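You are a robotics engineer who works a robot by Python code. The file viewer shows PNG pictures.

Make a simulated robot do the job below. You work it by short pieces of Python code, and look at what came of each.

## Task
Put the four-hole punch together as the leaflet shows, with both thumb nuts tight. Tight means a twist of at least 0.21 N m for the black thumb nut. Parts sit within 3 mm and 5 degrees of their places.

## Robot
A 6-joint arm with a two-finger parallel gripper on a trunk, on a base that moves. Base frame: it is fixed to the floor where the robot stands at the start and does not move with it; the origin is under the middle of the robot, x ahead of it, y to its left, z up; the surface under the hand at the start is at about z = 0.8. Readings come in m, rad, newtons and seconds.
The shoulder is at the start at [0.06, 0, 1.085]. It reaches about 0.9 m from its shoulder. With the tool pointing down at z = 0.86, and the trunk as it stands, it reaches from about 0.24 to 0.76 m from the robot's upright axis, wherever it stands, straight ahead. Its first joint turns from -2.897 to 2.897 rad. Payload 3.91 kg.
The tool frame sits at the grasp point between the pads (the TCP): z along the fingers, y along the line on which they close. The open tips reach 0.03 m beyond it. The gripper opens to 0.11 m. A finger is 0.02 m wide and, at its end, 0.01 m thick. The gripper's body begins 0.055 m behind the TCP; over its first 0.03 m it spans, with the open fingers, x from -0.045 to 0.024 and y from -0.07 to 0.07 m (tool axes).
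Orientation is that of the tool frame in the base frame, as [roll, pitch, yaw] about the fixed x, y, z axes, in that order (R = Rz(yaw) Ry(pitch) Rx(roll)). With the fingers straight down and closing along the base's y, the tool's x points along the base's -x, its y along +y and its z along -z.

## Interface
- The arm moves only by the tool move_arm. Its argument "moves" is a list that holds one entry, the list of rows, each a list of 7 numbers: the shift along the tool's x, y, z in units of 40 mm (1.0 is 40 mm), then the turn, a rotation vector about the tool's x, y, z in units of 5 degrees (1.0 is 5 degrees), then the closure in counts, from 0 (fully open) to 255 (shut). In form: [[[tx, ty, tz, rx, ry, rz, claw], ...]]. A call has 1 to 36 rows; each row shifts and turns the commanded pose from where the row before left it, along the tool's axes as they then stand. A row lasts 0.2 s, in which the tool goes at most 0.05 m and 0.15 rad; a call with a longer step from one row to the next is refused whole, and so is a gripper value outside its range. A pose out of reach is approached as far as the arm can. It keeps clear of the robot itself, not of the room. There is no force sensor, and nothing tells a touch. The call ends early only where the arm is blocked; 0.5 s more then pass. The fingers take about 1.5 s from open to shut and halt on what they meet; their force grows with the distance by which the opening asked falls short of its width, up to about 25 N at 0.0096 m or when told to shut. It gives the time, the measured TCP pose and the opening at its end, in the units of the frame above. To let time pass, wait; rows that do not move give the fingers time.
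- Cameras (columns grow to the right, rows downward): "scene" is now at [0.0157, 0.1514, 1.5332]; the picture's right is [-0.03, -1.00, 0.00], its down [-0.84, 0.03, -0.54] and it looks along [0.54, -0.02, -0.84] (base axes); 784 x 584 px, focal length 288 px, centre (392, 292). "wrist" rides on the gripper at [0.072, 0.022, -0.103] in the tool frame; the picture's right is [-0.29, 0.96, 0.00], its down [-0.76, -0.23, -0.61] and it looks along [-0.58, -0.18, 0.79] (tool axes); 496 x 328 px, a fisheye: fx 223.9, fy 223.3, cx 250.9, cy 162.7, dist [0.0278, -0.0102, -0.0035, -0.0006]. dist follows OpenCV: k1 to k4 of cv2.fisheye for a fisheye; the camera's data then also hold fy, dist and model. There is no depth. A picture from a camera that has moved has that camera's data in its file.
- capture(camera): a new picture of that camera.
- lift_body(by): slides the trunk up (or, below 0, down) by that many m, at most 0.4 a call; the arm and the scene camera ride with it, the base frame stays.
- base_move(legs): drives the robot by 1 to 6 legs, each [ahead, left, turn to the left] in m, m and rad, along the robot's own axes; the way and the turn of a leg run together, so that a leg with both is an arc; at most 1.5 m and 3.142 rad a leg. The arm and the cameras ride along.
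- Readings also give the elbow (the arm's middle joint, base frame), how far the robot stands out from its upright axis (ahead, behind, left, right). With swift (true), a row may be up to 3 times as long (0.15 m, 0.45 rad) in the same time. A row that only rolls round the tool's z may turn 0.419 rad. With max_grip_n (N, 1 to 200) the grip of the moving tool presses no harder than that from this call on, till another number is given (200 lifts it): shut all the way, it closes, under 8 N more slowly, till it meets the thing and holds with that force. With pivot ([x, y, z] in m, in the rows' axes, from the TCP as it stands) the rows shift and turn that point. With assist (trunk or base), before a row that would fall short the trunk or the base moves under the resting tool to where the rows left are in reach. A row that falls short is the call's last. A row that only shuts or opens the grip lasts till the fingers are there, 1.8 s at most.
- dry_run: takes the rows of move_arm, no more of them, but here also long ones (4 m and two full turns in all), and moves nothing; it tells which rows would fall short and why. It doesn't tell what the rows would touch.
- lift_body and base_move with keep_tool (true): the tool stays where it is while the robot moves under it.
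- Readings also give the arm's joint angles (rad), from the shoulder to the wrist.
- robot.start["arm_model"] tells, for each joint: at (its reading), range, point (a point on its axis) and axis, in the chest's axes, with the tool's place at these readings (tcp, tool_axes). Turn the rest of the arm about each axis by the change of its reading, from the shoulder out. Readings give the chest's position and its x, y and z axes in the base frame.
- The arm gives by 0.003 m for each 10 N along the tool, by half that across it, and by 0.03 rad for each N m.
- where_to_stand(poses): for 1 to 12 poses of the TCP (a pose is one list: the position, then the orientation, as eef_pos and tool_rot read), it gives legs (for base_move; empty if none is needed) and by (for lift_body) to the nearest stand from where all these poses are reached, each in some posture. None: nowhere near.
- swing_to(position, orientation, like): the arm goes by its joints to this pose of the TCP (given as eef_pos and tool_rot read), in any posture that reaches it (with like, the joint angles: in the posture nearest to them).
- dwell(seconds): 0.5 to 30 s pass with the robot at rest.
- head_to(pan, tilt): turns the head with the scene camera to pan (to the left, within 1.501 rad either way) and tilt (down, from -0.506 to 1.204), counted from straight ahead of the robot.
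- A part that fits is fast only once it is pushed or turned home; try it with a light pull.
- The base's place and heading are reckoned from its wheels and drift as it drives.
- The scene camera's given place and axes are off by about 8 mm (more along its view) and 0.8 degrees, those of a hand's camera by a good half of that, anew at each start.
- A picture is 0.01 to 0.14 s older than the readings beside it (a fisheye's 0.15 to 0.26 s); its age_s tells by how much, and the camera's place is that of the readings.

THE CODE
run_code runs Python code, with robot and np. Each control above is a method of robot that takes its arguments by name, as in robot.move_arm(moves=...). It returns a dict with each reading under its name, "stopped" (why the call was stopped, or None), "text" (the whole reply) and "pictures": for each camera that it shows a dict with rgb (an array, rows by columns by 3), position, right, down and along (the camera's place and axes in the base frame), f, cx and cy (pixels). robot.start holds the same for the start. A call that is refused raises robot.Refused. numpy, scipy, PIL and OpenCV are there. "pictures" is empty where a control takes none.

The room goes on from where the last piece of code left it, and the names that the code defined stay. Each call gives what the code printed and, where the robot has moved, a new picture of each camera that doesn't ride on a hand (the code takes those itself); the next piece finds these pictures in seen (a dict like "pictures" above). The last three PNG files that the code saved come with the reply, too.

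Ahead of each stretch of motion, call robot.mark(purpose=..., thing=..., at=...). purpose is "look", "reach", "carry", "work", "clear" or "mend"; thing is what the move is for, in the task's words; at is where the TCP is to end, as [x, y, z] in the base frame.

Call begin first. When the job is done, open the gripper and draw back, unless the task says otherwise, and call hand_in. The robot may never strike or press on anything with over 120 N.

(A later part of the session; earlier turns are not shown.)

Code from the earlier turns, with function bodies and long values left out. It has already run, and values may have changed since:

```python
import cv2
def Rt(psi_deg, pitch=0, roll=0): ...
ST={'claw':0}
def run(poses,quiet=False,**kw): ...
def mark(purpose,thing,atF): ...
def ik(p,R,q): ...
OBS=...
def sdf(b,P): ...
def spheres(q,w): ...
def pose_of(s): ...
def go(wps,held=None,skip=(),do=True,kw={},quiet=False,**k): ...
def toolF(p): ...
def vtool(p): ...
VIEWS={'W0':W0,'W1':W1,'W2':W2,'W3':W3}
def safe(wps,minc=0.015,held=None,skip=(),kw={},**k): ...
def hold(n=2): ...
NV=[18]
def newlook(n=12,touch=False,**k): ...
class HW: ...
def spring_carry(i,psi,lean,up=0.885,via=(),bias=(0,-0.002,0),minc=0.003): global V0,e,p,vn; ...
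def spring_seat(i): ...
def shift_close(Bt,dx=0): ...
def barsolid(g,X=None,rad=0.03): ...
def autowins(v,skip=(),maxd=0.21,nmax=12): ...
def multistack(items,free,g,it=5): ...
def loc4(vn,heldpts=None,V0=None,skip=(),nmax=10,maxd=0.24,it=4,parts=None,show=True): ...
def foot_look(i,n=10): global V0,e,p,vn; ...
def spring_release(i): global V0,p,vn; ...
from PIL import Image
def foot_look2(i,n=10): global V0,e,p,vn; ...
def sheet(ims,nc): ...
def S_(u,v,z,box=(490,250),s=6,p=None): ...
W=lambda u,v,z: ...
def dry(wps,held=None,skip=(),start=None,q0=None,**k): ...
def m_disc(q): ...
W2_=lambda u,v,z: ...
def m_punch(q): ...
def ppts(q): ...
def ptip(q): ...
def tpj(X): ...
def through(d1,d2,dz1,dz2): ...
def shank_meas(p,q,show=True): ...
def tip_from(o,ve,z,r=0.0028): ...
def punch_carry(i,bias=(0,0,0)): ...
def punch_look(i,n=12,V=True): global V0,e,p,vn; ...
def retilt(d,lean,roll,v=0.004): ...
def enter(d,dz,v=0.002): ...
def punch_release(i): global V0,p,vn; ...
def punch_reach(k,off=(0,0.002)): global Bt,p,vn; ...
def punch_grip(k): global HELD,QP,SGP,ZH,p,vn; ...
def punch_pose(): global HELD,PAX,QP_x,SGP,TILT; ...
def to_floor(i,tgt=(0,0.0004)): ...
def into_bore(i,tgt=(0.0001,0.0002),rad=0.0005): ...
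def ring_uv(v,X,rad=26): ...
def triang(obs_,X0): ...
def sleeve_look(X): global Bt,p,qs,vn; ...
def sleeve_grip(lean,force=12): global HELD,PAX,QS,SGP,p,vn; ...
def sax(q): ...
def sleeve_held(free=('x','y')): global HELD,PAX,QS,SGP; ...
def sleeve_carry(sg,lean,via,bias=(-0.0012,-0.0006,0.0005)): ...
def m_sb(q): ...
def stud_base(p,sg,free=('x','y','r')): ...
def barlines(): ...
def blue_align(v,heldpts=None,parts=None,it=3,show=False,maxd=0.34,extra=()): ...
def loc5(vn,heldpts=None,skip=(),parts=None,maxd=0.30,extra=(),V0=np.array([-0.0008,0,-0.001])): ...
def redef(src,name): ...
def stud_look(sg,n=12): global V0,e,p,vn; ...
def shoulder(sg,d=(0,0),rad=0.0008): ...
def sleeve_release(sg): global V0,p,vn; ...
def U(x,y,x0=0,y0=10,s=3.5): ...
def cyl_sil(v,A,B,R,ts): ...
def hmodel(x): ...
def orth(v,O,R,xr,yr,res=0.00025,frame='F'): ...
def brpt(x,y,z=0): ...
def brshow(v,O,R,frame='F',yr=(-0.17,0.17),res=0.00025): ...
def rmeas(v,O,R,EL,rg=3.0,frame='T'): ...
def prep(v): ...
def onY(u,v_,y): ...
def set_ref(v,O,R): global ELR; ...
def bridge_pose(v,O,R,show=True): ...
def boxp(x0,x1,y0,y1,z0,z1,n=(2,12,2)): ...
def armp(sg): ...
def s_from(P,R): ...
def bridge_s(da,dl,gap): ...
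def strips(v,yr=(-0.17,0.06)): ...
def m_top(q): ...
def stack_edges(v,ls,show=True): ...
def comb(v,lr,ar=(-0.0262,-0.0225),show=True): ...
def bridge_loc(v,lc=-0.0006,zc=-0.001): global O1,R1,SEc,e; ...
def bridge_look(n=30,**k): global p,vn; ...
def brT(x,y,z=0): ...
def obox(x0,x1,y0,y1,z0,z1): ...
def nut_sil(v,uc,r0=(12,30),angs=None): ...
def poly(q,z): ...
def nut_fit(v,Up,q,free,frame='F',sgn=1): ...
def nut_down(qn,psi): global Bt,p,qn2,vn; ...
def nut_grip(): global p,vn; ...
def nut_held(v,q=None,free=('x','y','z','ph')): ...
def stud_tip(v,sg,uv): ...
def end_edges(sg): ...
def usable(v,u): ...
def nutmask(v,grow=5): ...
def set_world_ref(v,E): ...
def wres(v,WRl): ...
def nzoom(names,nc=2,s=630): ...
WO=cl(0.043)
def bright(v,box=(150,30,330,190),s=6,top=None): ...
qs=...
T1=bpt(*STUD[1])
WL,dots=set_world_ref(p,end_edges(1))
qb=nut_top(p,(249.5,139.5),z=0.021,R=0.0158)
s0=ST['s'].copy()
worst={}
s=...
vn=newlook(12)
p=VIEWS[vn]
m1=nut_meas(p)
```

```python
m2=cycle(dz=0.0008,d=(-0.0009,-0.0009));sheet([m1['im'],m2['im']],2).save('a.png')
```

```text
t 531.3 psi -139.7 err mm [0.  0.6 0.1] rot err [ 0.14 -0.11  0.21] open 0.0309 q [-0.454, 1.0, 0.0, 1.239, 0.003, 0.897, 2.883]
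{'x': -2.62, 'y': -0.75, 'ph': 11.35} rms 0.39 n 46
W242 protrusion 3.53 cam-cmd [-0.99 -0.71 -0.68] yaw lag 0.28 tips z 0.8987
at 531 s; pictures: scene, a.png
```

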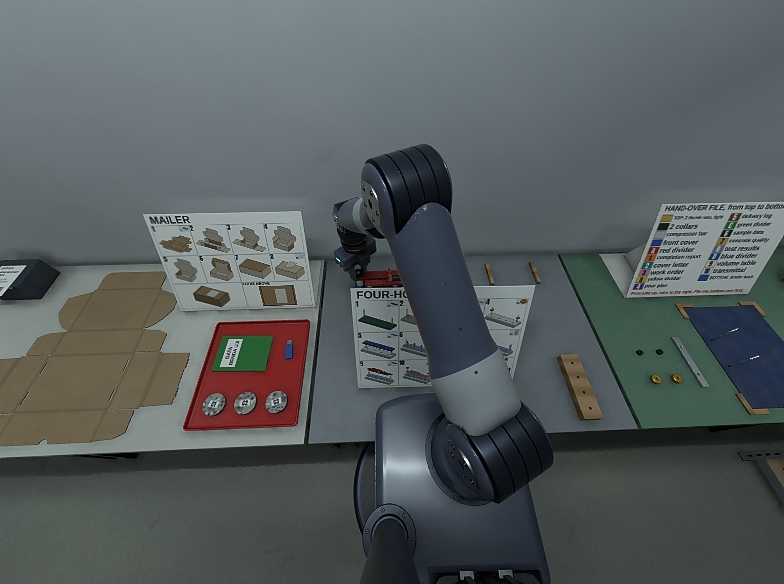

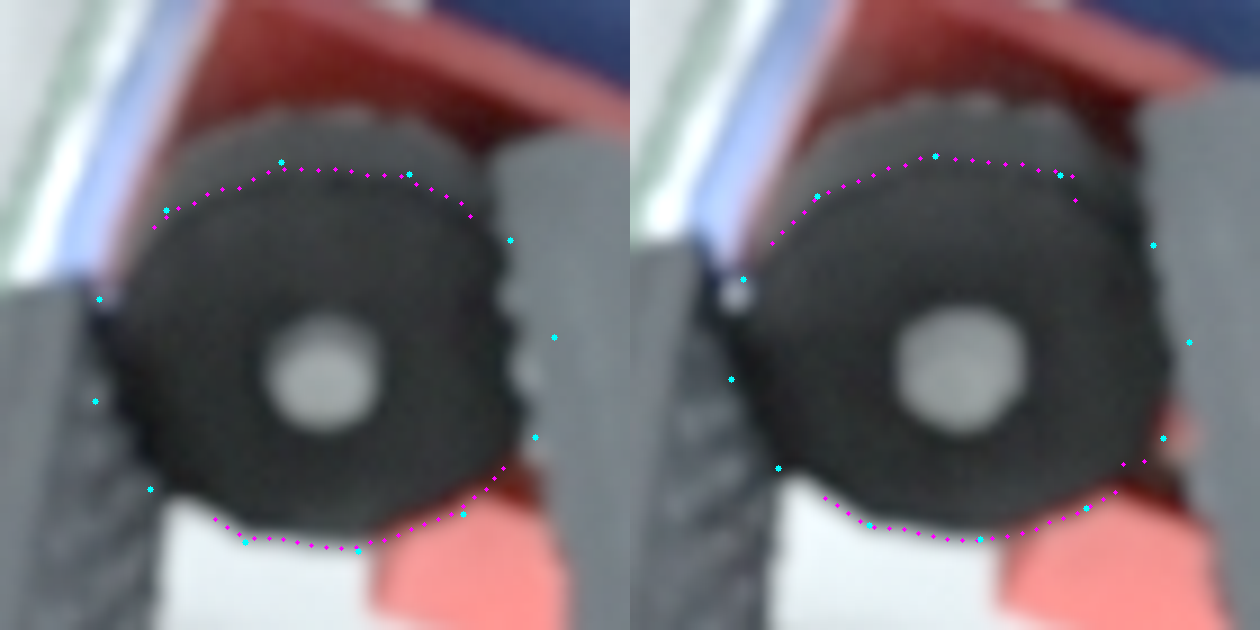

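```python
m3=cycle(dz=0.0006,d=(0.0002,0.0002));assert m3['pr']-m2['pr']>0.85
m4=cycle(dz=0.0006);sheet([m2['im'],m3['im'],m4['im']],3).save('a.png')
```

```text
t 539.3 psi -139.7 err mm [-0.6 -0.1  0.9] rot err [-0.12  0.28  0.49] open 0.0296 q [-0.454, 1.005, 0.0, 1.232, 0.003, 0.908, 2.882]
{'x': -1.02, 'y': -0.44, 'ph': 16.7} rms 0.25 n 46
W243 protrusion 4.91 cam-cmd [-1.71 -1.97  1.13] yaw lag 0.36 tips z 0.8981
t 547.4 psi -139.7 err mm [-0.5  0.   1.5] rot err [0.03 0.02 0.21] open 0.0307 q [-0.456, 1.002, 0.0, 1.239, 0.0, 0.899, 2.89]
{'x': -0.67, 'y': -0.4, 'ph': 18.8} rms 0.52 n 45
W244 protrusion 5.58 cam-cmd [-1.63 -2.41 -0.17] yaw lag 0.08 tips z 0.8975
at 547 s; pictures: scene, a.png
```

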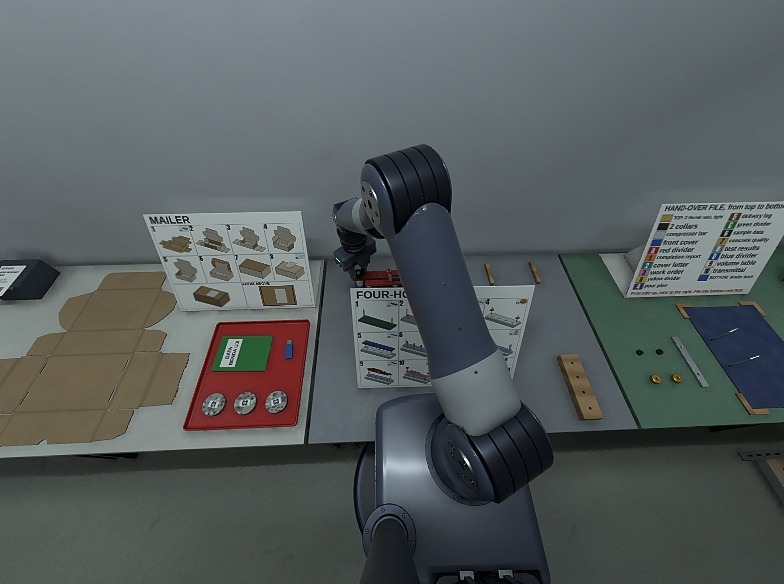

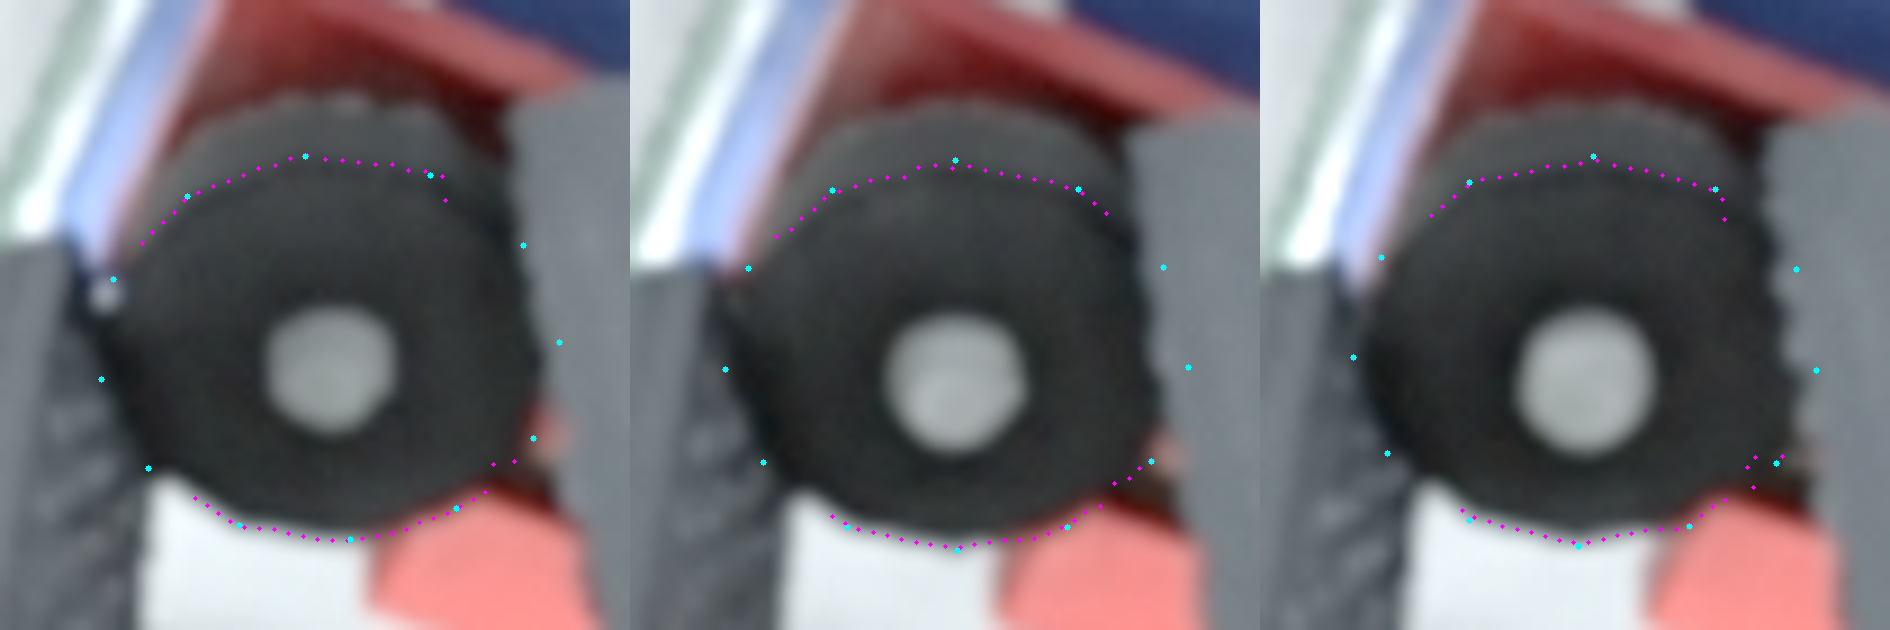

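```python
src='''
def lag():
    r=rawrun([[0.0]*6+[float(ST['claw'])]],quiet=True);mp,mR=poseF(r);global vn,p
    vn=newlook(12);p=VIEWS[vn];Q=toolF(p)[1]
    print(vn,'psi %.1f'%ST['s'][3],'lag deg: pose %.2f cam %.2f'%(Rot.from_matrix(mR@ST['R'].T).as_rotvec(degrees=True)[2],Rot.from_matrix(Q@ST['R'].T).as_rotvec(degrees=True)[2]),'q7',r['joint angles'][6],'q7 wanted %.3f'%ik(ST['p'],ST['R'],r['joint angles'])[0][6],'open',r['opening'],'err',((mp-ST['p'])*1000).round(1))
'''
redef(src,'lag')
Z=[0.0]*6;t=Rt(ST['s'][3]).T@np.array([0,0,-0.0005])/0.04
rows=[Z+[WO],[*map(float,t),0.0,0.0,-7/5,WO]]+rollrows(-(327-7),23.5,ease=1.0,claw=WO)+[Z+[255.0]]+rollrows(190,20,ease=1.5,claw=255);print(len(rows))
r=rawrun(rows);lag();m5=nut_meas(p);print(m5['pr']);m5['im'].save('a.png')
```

```text
29
t 554.4 psi -2.7 err mm [-2.1 -1.1  2.1] rot err [ 0.02 -0.    0.56] open 0.0312 q [-0.456, 1.005, 0.0, 1.234, -0.002, 0.902, 0.49]
W245 psi -2.7 lag deg: pose 0.67 cam 0.69 q7 0.49 q7 wanted 0.503 open 0.0312 err [-2.1 -1.1  2.1]
{'x': -1.25, 'y': -1.21, 'ph': 14.82} rms 0.72 n 49
5.539999150180596
at 555 s; pictures: scene, a.png
```

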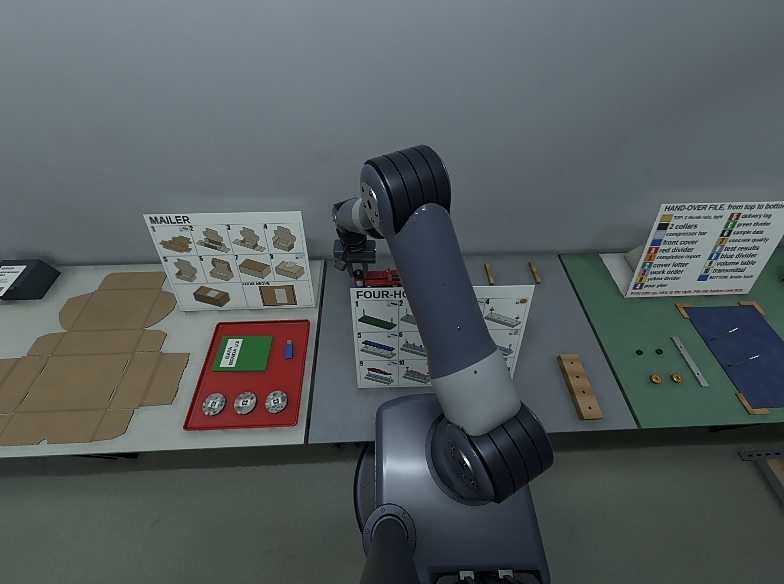

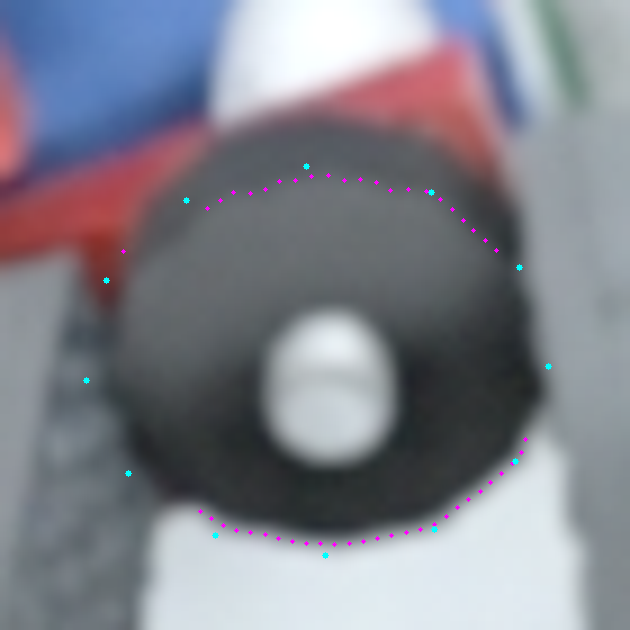

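```python
qA=nut_top(p,(249.7,142),z=0.019,R=0.0157);print(protr(p,qA));vA=vn
r=rawrun(rollrows(45,7,ease=1.3),quiet=True);lag()
qB=nut_top(p,(249.7,142),z=0.019,R=0.0157);print(protr(p,qB));sheet([qA['im'],qB['im']],2).save('a.png')
```

```text
{'x': -1.35, 'y': -0.53, 'ph': 16.76} rms 0.28 n 51
5.822578892393243
W246 psi -47.7 lag deg: pose 0.51 cam 0.65 q7 1.278 q7 wanted 1.288 open 0.0312 err [-2.1 -1.2  2. ]
{'x': -1.45, 'y': -0.65, 'ph': 16.99} rms 0.40 n 50
5.8007840651624765
at 557 s; pictures: scene, a.png
```

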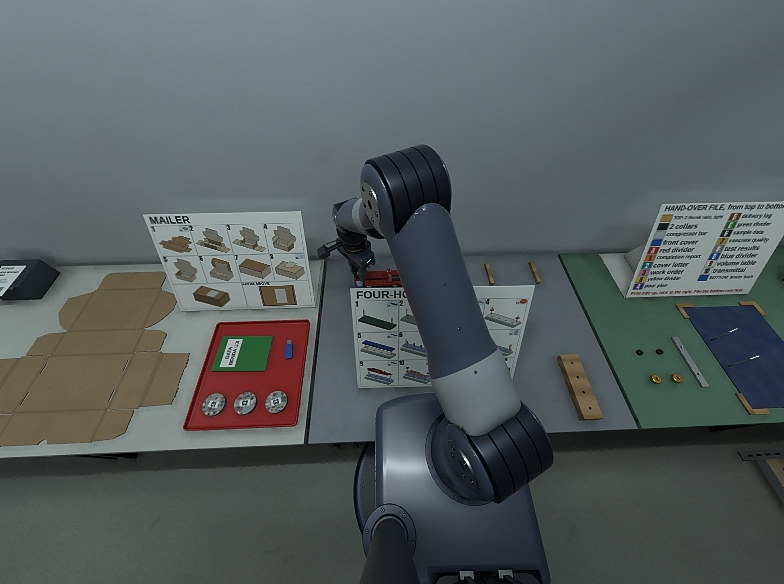

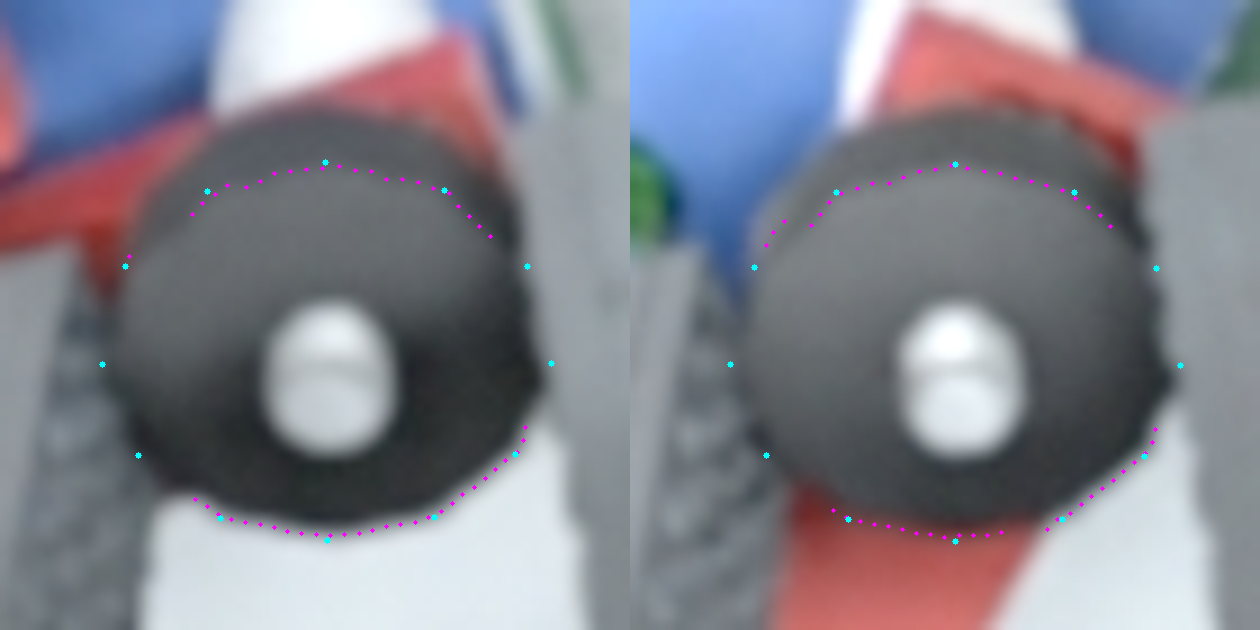

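```python
r=rawrun(rollrows(45,7,ease=1.3),quiet=True);lag()
qC=nut_top(p,(249.7,142),z=0.019,R=0.0158);print(protr(p,qC));sheet([qB['im'],qC['im']],2).save('a.png')
```

```text
W247 psi -92.7 lag deg: pose 0.71 cam 0.61 q7 2.059 q7 wanted 2.073 open 0.0312 err [-2.1 -1.2  1.8]
{'x': -1.58, 'y': -0.78, 'ph': 13.53} rms 0.42 n 47
5.57350971773189
at 559 s; pictures: scene, a.png
```

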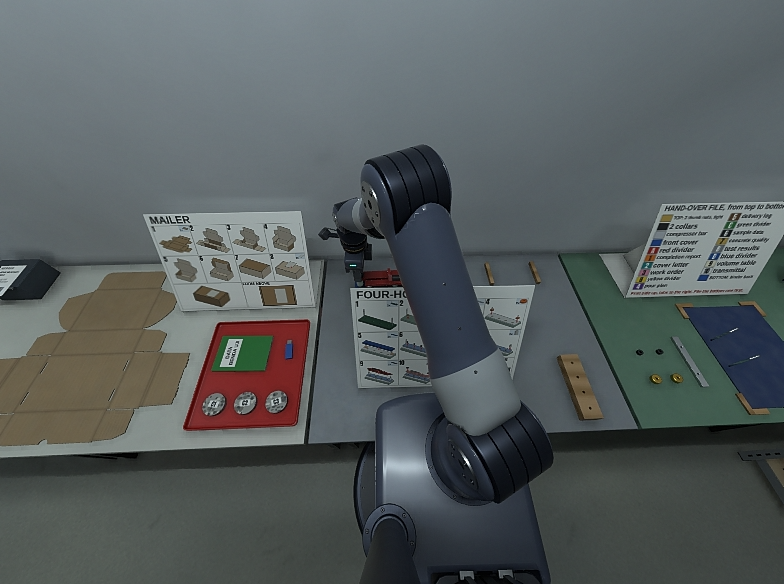

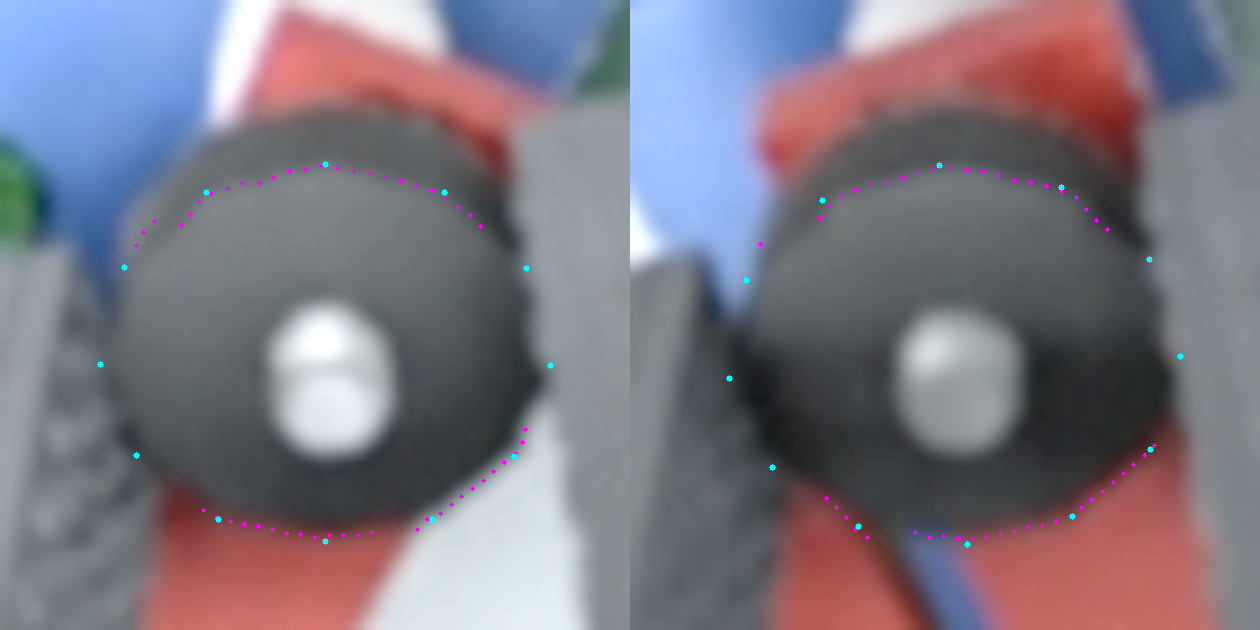

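```python
ims=[]
for n_ in ('W243','W244','W245','W246','W247'):
    v=VIEWS[n_];a=v['rgbf'][110:172,218:282];g=np.log(a.mean(2)+10);g=cv2.resize(g,None,fx=8,fy=8,interpolation=cv2.INTER_CUBIC)
    lg=cv2.resize(np.log(a+15),None,fx=8,fy=8,interpolation=cv2.INTER_CUBIC);lg=cv2.GaussianBlur(lg,(0,0),3);gm=np.sqrt((np.gradient(lg,axis=0)**2+np.gradient(lg,axis=1)**2).sum(2))
    ims.append(Image.fromarray(np.clip((gm/0.06)**0.6*255,0,255).astype(np.uint8)).convert('RGB'))
sheet(ims,3).save('a.png')
print([VIEWS[n_]['age_s'] for n_ in ('W243','W244','W245','W246','W247')])
```

```text
[0.172, 0.175, 0.192, 0.169, 0.179]
at 559 s; pictures: a.png
```

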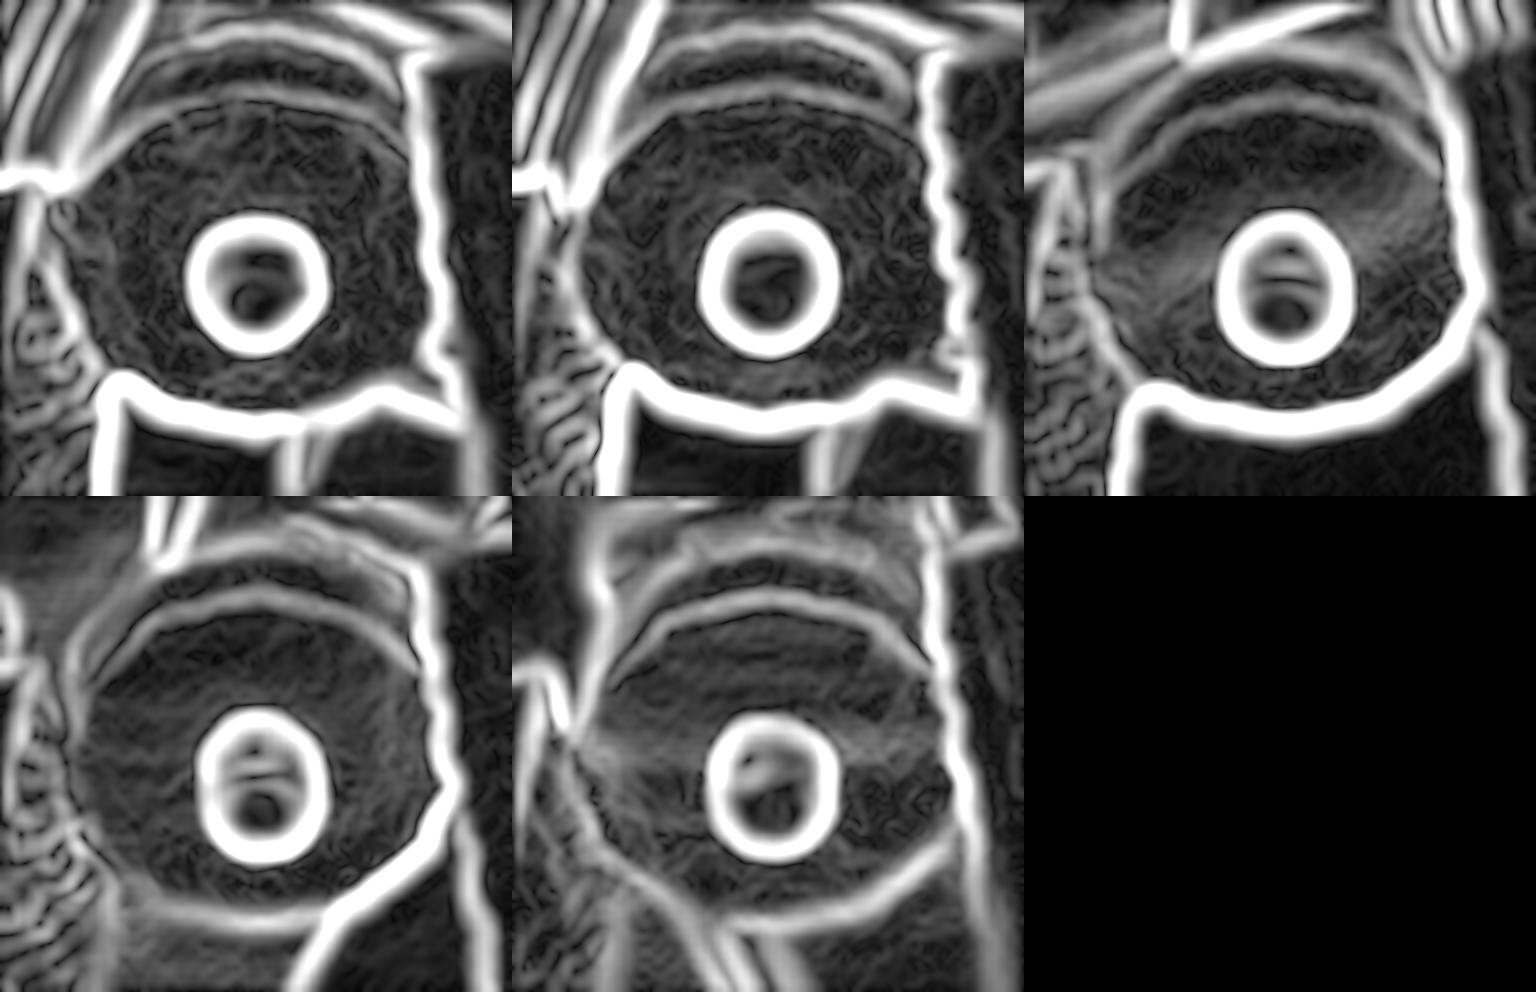

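```python
r=rawrun(rollrows(47,7,ease=1.3),quiet=True);lag()
qD=nut_meas(p);print(qD['pr']);sheet([m4['im'],qD['im']],2).save('a.png')
```

```text
W248 psi -139.7 lag deg: pose 0.61 cam 0.53 q7 2.875 q7 wanted 2.893 open 0.0297 err [-2.2 -1.4  2.3]
{'x': -0.72, 'y': -0.14, 'ph': 28.23} rms 0.38 n 43
6.617622575885351
at 561 s; pictures: scene, a.png
```

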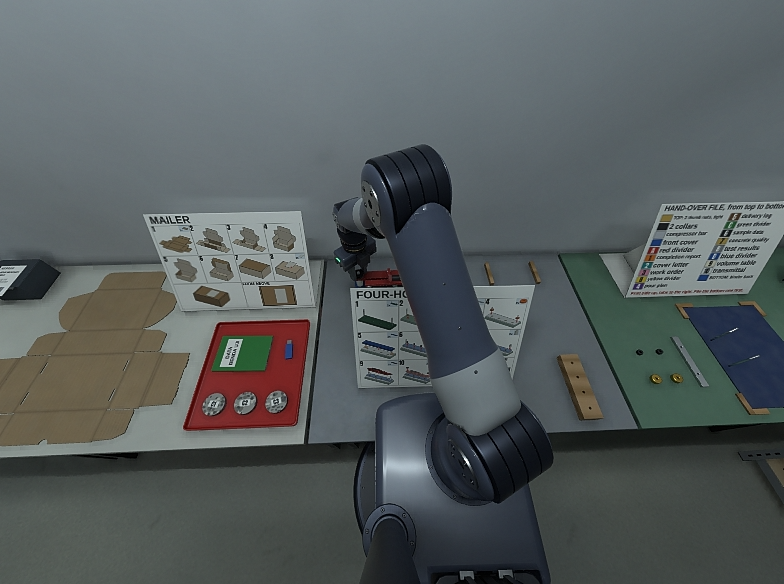

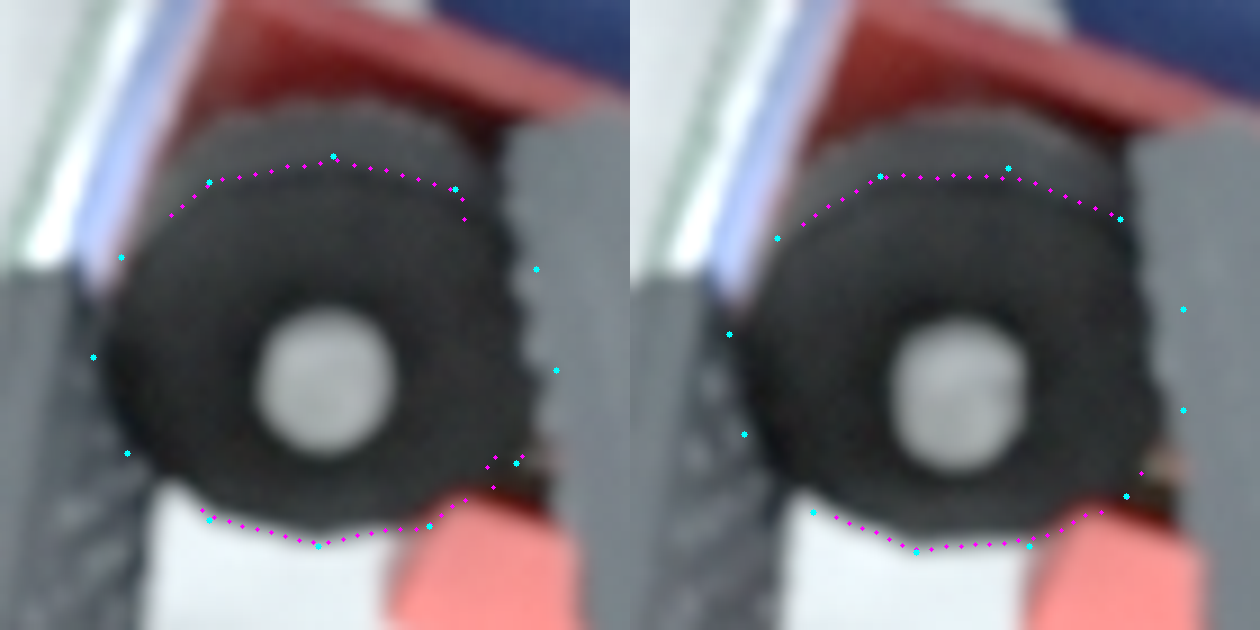

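```python
vH=vn
r=rawrun([[0.0]*6+[WO],[0.0]*6+[WO]],quiet=True);lag()
BXL=[(75,161),(49,127),(50,199),(79,212),(100,119),(116,83),(249,48),(441,164),(474,162),(450,217),(355,167),(68,245)];BZL=[0.81,0.81,0.815,0.815,0.81,0.803,0.82,0.82,0.81,0.905,0.895,0.6]
x=bgreg(VIEWS[vH],p,BXL[:-1],BZL[:-1]);print('twist N m',np.radians(-x[5])/0.03)
qE=nut_meas(p);print(qE['pr']);sheet([qD['im'],qE['im']],2).save('a.png')
```

```text
W249 psi -139.7 lag deg: pose 0.61 cam 0.63 q7 2.876 q7 wanted 2.893 open 0.0424 err [-1.5 -0.7  2.8]
n 11 motion mm/deg [-0.01  0.15  1.11 -0.07  0.05 -0.03] sd [0.09 0.15 0.11 0.03 0.05 0.01] rms px 0.08
twist N m 0.02001467689344575
{'x': 0.05, 'y': 0.17, 'ph': 5.14} rms 0.67 n 84
6.56306269023378
at 562 s; pictures: scene, a.png
```

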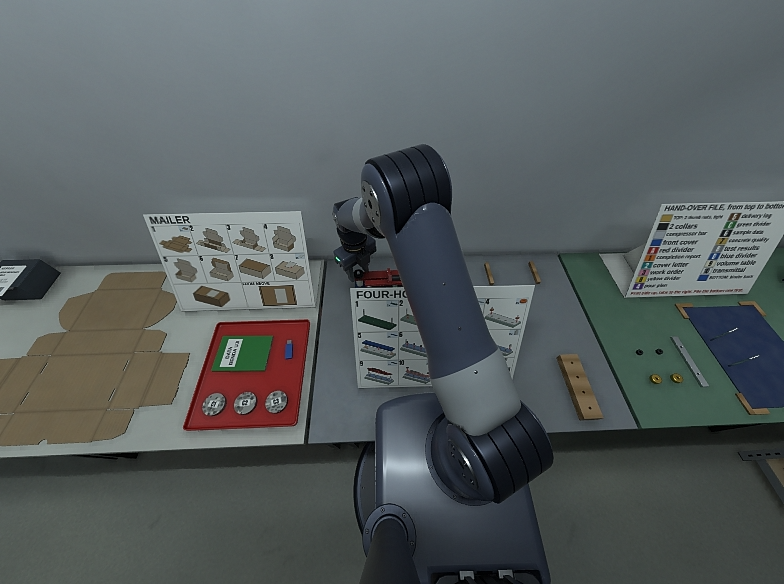

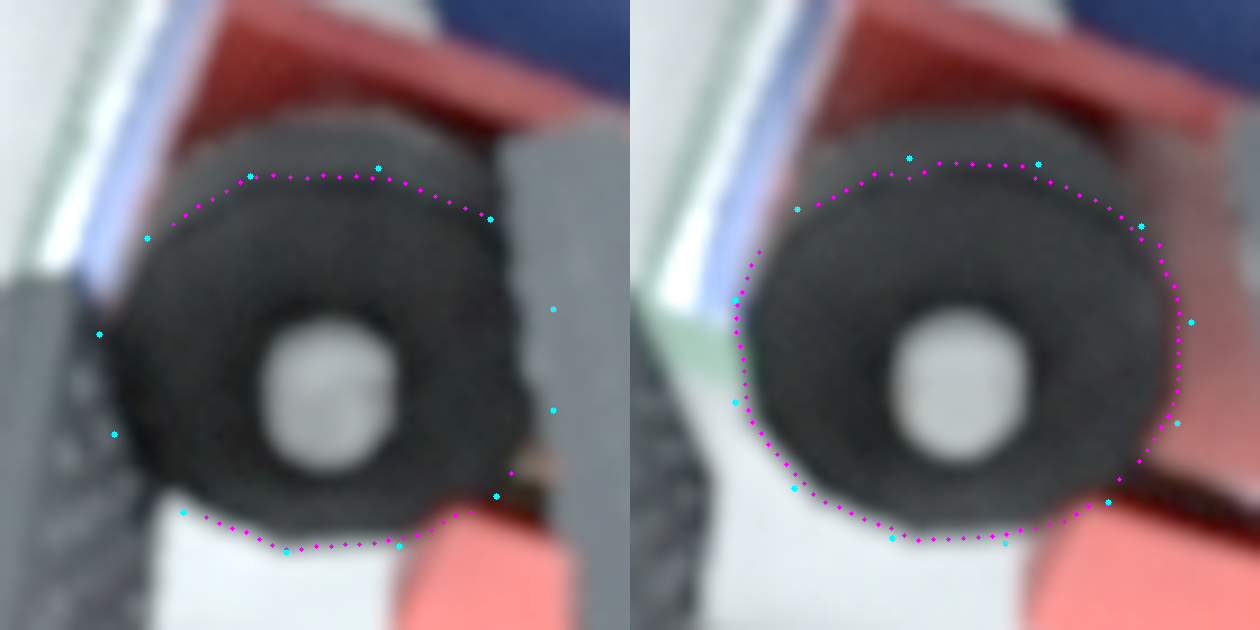

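```python
Z=[0.0]*6;t=Rt(ST['s'][3]).T@np.array([-0.0003,-0.0002,-0.0007])/0.04
rows=[[*map(float,t),0.0,0.0,-7/5,WO]]+rollrows(-(77-7),20,ease=1.3,claw=WO)+[Z+[255.0]]+rollrows(8,3,ease=1.0,claw=255)
r=rawrun(rows,quiet=True);lag();vH=vn
qF=nut_top(p,(249.7,142),z=0.019,R=0.0158);qF['im'].save('a.png')
```

```text
W250 psi -70.7 lag deg: pose 1.34 cam 1.38 q7 1.665 q7 wanted 1.689 open 0.0294 err [-0.2  0.   1.6]
{'x': -1.08, 'y': -0.64, 'ph': 15.29} rms 0.45 n 46
at 566 s; pictures: scene, a.png
```

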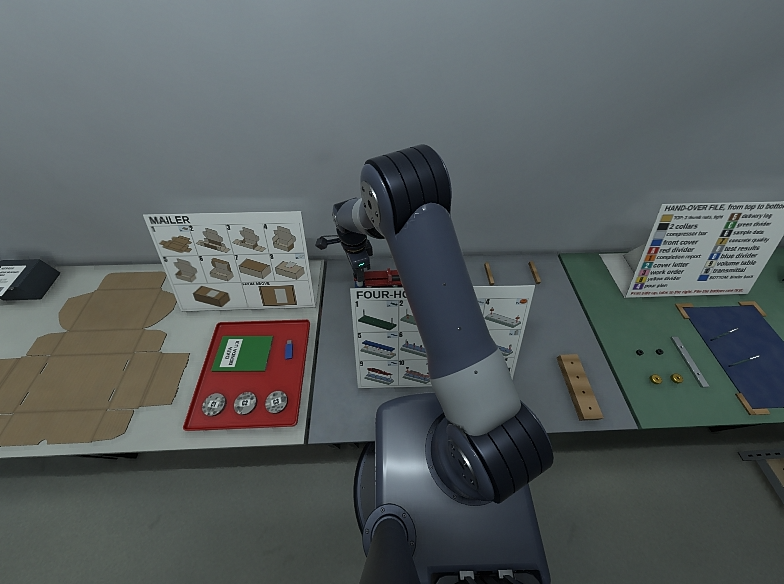

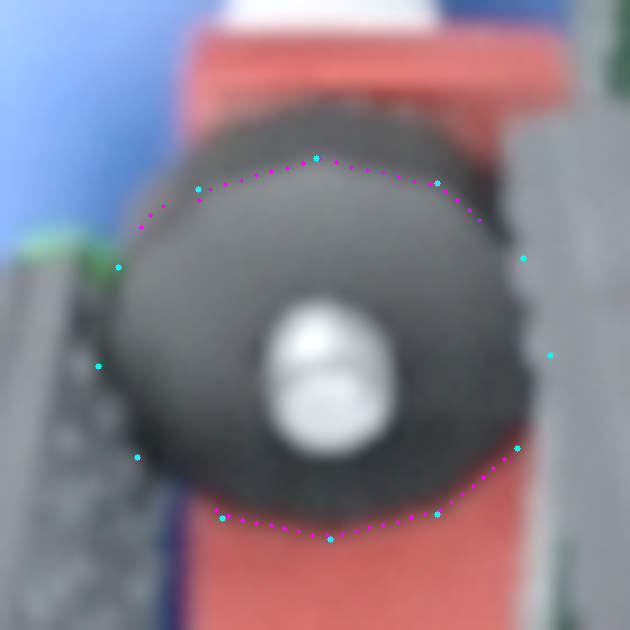

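```python
r=rawrun(rollrows(10,3,ease=1.0,claw=255),quiet=True);lag();vH=vn
qG=nut_top(p,(249.7,142),z=0.019,R=0.0158);sheet([qF['im'],qG['im']],2).save('a.png');bright(p,(0,0,496,328),2.2).save('b.png')
```

```text
W251 psi -80.7 lag deg: pose 1.43 cam 1.44 q7 1.836 q7 wanted 1.864 open 0.0305 err [-0.5 -0.5  1.6]
{'x': -1.88, 'y': -0.61, 'ph': 8.47} rms 0.34 n 44
at 567 s; pictures: scene, a.png, b.png
```

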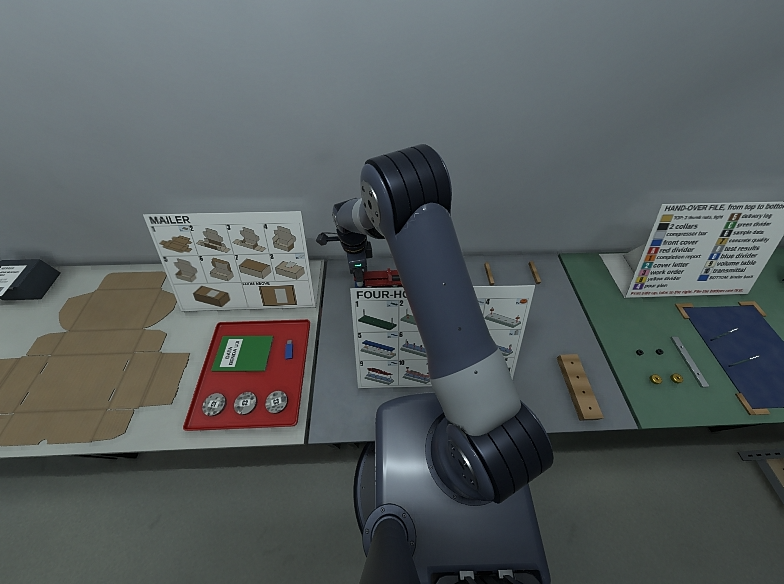

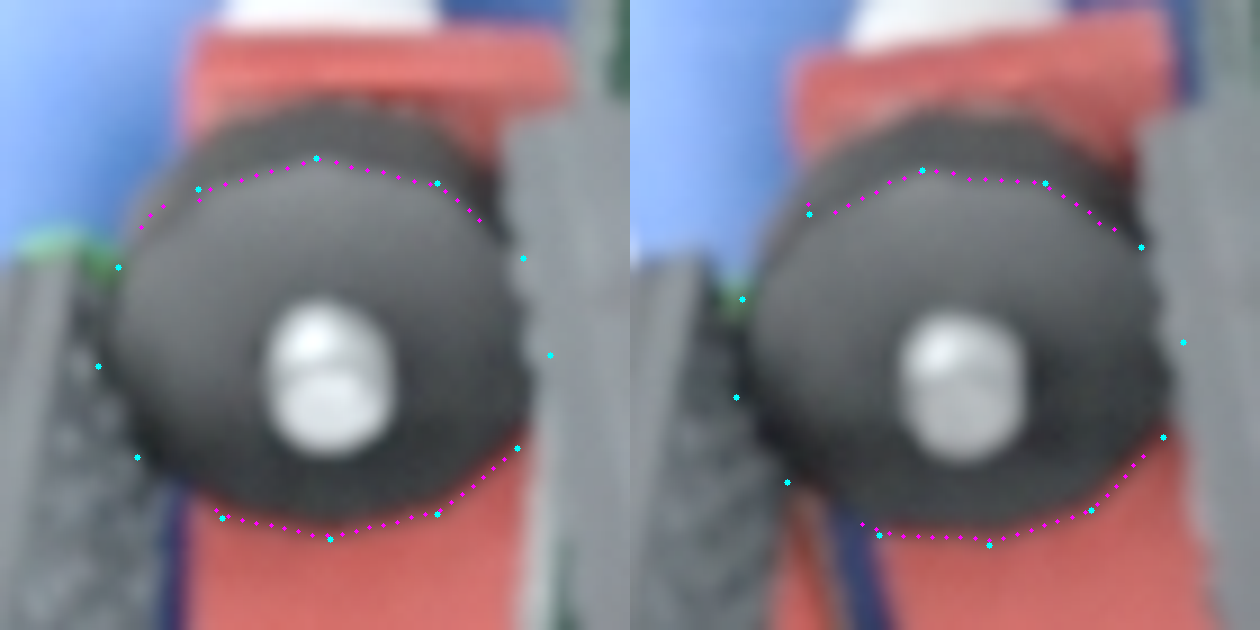

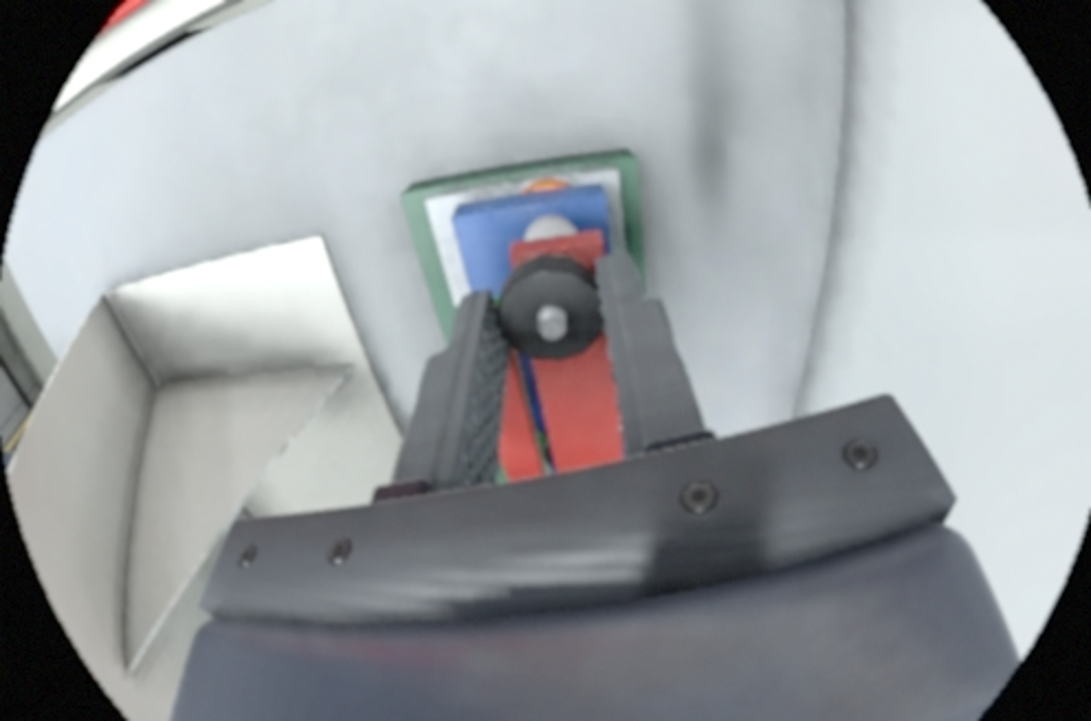

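```python
mark('clear','black thumb nut on the left stud',ST['p'])
r=rawrun([[0.0]*6+[WO],[0.0]*6+[WO]],quiet=True);lag()
B2=[(146,108),(48,135),(72,175),(160,168),(185,88),(287,70),(58,303),(209,95),(25,50),(273,86)];Z2=[0.803,0.803,0.803,0.803,0.82,0.82,1.06,0.85,0.803,0.85]
B2z=[(b,z) for b,z in zip(B2,Z2) if 20<=b[0]<=476 and 20<=b[1]<=308]
x=bgreg(VIEWS[vH],p,[b for b,z in B2z],[z for b,z in B2z]);print('twist N m',np.radians(-x[5])/0.03)
qH=nut_top(p,(249.7,142),z=0.019,R=0.0158);sheet([qG['im'],qH['im']],2).save('a.png')
```

```text
W252 psi -80.7 lag deg: pose 0.62 cam 0.56 q7 1.85 q7 wanted 1.864 open 0.0425 err [-2.8 -0.6  2.4]
n 10 motion mm/deg [  4.39 -13.52 -40.48  -2.49   7.99  -4.6 ] sd [0.1  0.3  0.6  0.07 0.05 0.04] rms px 5.72
twist N m 2.6765660244120273
{'x': -0.98, 'y': 1.19, 'ph': 6.76} rms 0.55 n 77
at 568 s; pictures: scene, a.png
```

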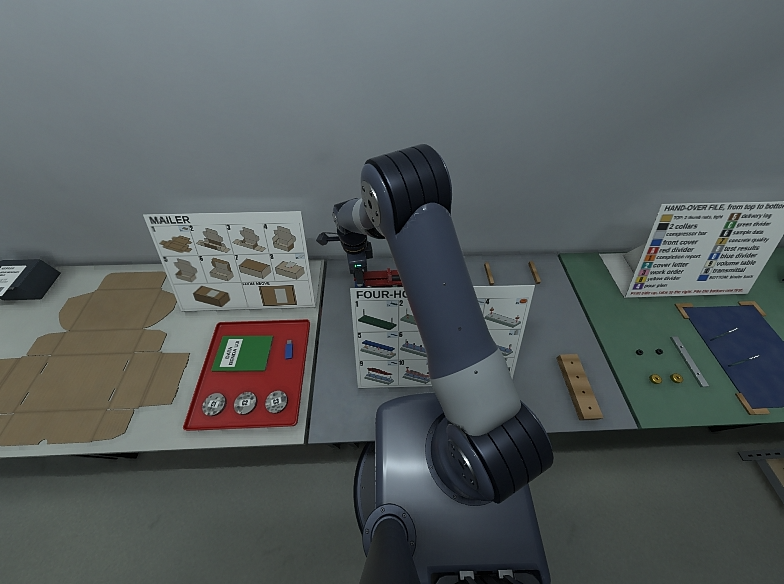

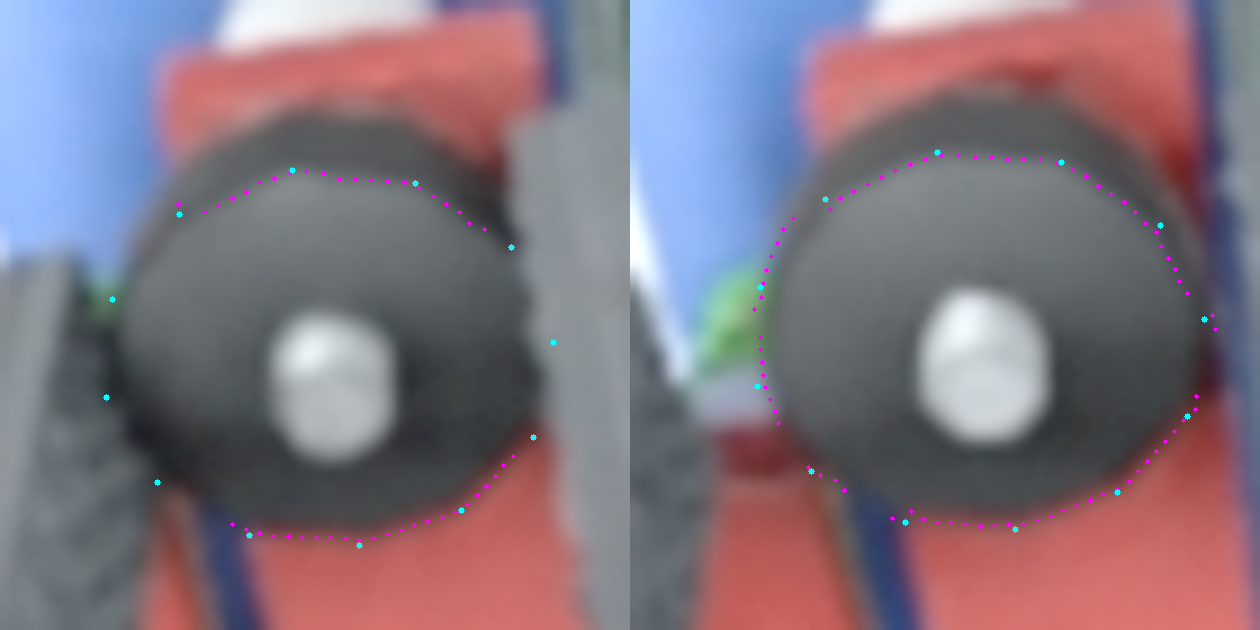

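```python
OBS['nutL']=(np.array([0.6605,0.1805,0.899]),np.array([0.012,0.012,0.006]),np.eye(3))
s0=ST['s'].copy();print(s0)
wps=[(s0[0],s0[1],0.945,-80.7,0,0),(0.68,0.10,0.957,-81,0,0),(0.683,-0.05,0.957,-82,0,0),(0.6733,-0.1181,0.945,-82.7,0,0),(0.6733,-0.1181,0.8985,-82.7,0,0)]
mark('reach','black thumb nut on the right stud',(0.6733,-0.1181,0.9285))
r=safe(wps,minc=0.003,v=0.028,blend=[0.02,0.04,0.04,0.02],ease=3.0);lag()
qI=nut_top(p,(249.7,141),z=0.02,R=0.0158);qI['im'].save('a.png');bright(p,(0,0,496,328),2.2).save('b.png')
```

```text
[  0.6616   0.1813   0.8963 -80.7      0.       0.    ]
rows 17 ik 0.0000 lim 1.02 fing/beam 6@16, fing/nutL 7@0, fing/nutR 8@16, fing/arm1_2 13@10
t 572.6 meas [ 0.6753 -0.1183  0.9288] err mm [ 2.  -0.2  0.3] rot err [0.19 0.29 0.56] open 0.0425 q [0.126, 0.935, 0.0, 1.382, 0.002, 0.827, 1.304]
W253 psi -82.7 lag deg: pose 0.56 cam 0.59 q7 1.304 q7 wanted 1.316 open 0.0425 err [ 2.  -0.3  0.2]
{'x': 0.17, 'y': 0.1, 'ph': 18.44} rms 1.05 n 43
at 573 s; pictures: scene, a.png, b.png
```

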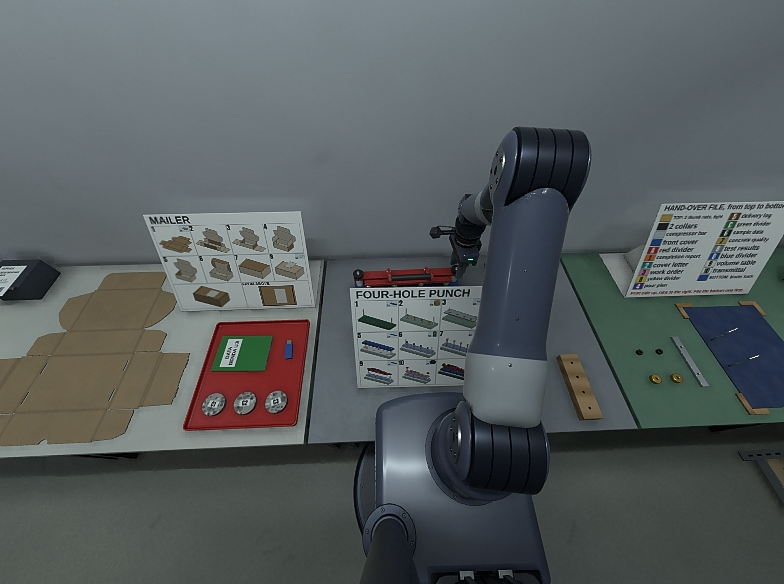

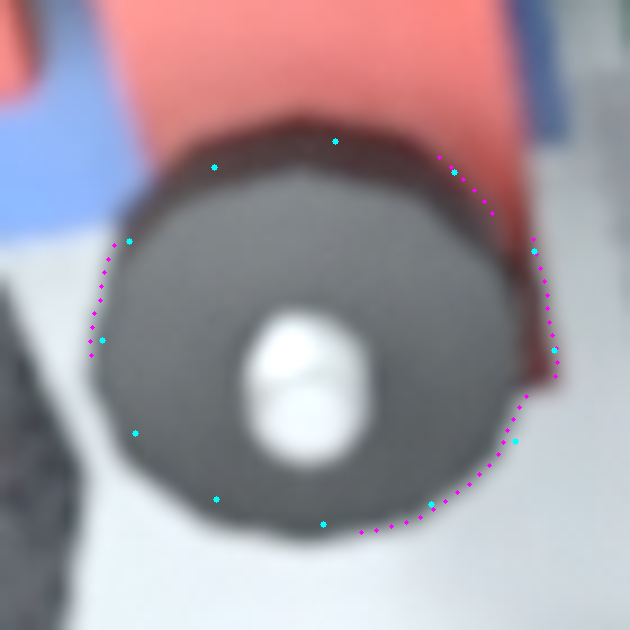

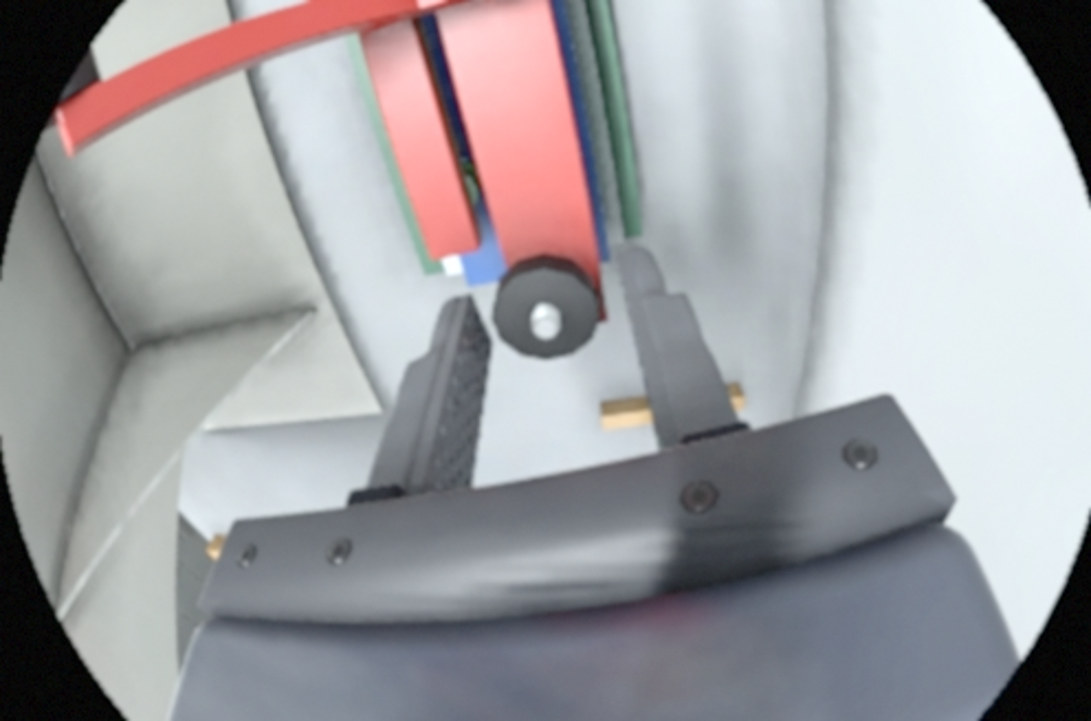

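```python
qI=nut_top(p,(248.2,142.6),z=0.02,R=0.0158,angs=np.r_[np.arange(0,50,4),np.arange(110,360,4)]);vI=vn
dt=np.array([qI['x']+0.0015,qI['y']+0.0006,0.0008]);print(dt);assert np.abs(dt).max()<0.003
mark('work','black thumb nut on the right stud',ST['p'])
rows=[[*map(float,dt/0.04),0.0,0.0,0.0,WO],[0.0]*6+[255.0]]+rollrows(12,3,ease=1.0,claw=255)
r=rawrun(rows,quiet=True);lag();vH=vn
qJ=nut_top(p,(249.7,142.5),z=0.019,R=0.0158);sheet([qI['im'],qJ['im']],2).save('a.png')
```

```text
{'x': -1.45, 'y': -2.04, 'ph': 16.98} rms 0.32 n 65
[ 0.     -0.0014  0.0008]
W254 psi -94.7 lag deg: pose 1.39 cam 1.31 q7 1.501 q7 wanted 1.525 open 0.0308 err [ 2.7 -0.4  1.6]
{'x': -0.77, 'y': -0.68, 'ph': 3.46} rms 0.56 n 48
at 575 s; pictures: scene, a.png
```

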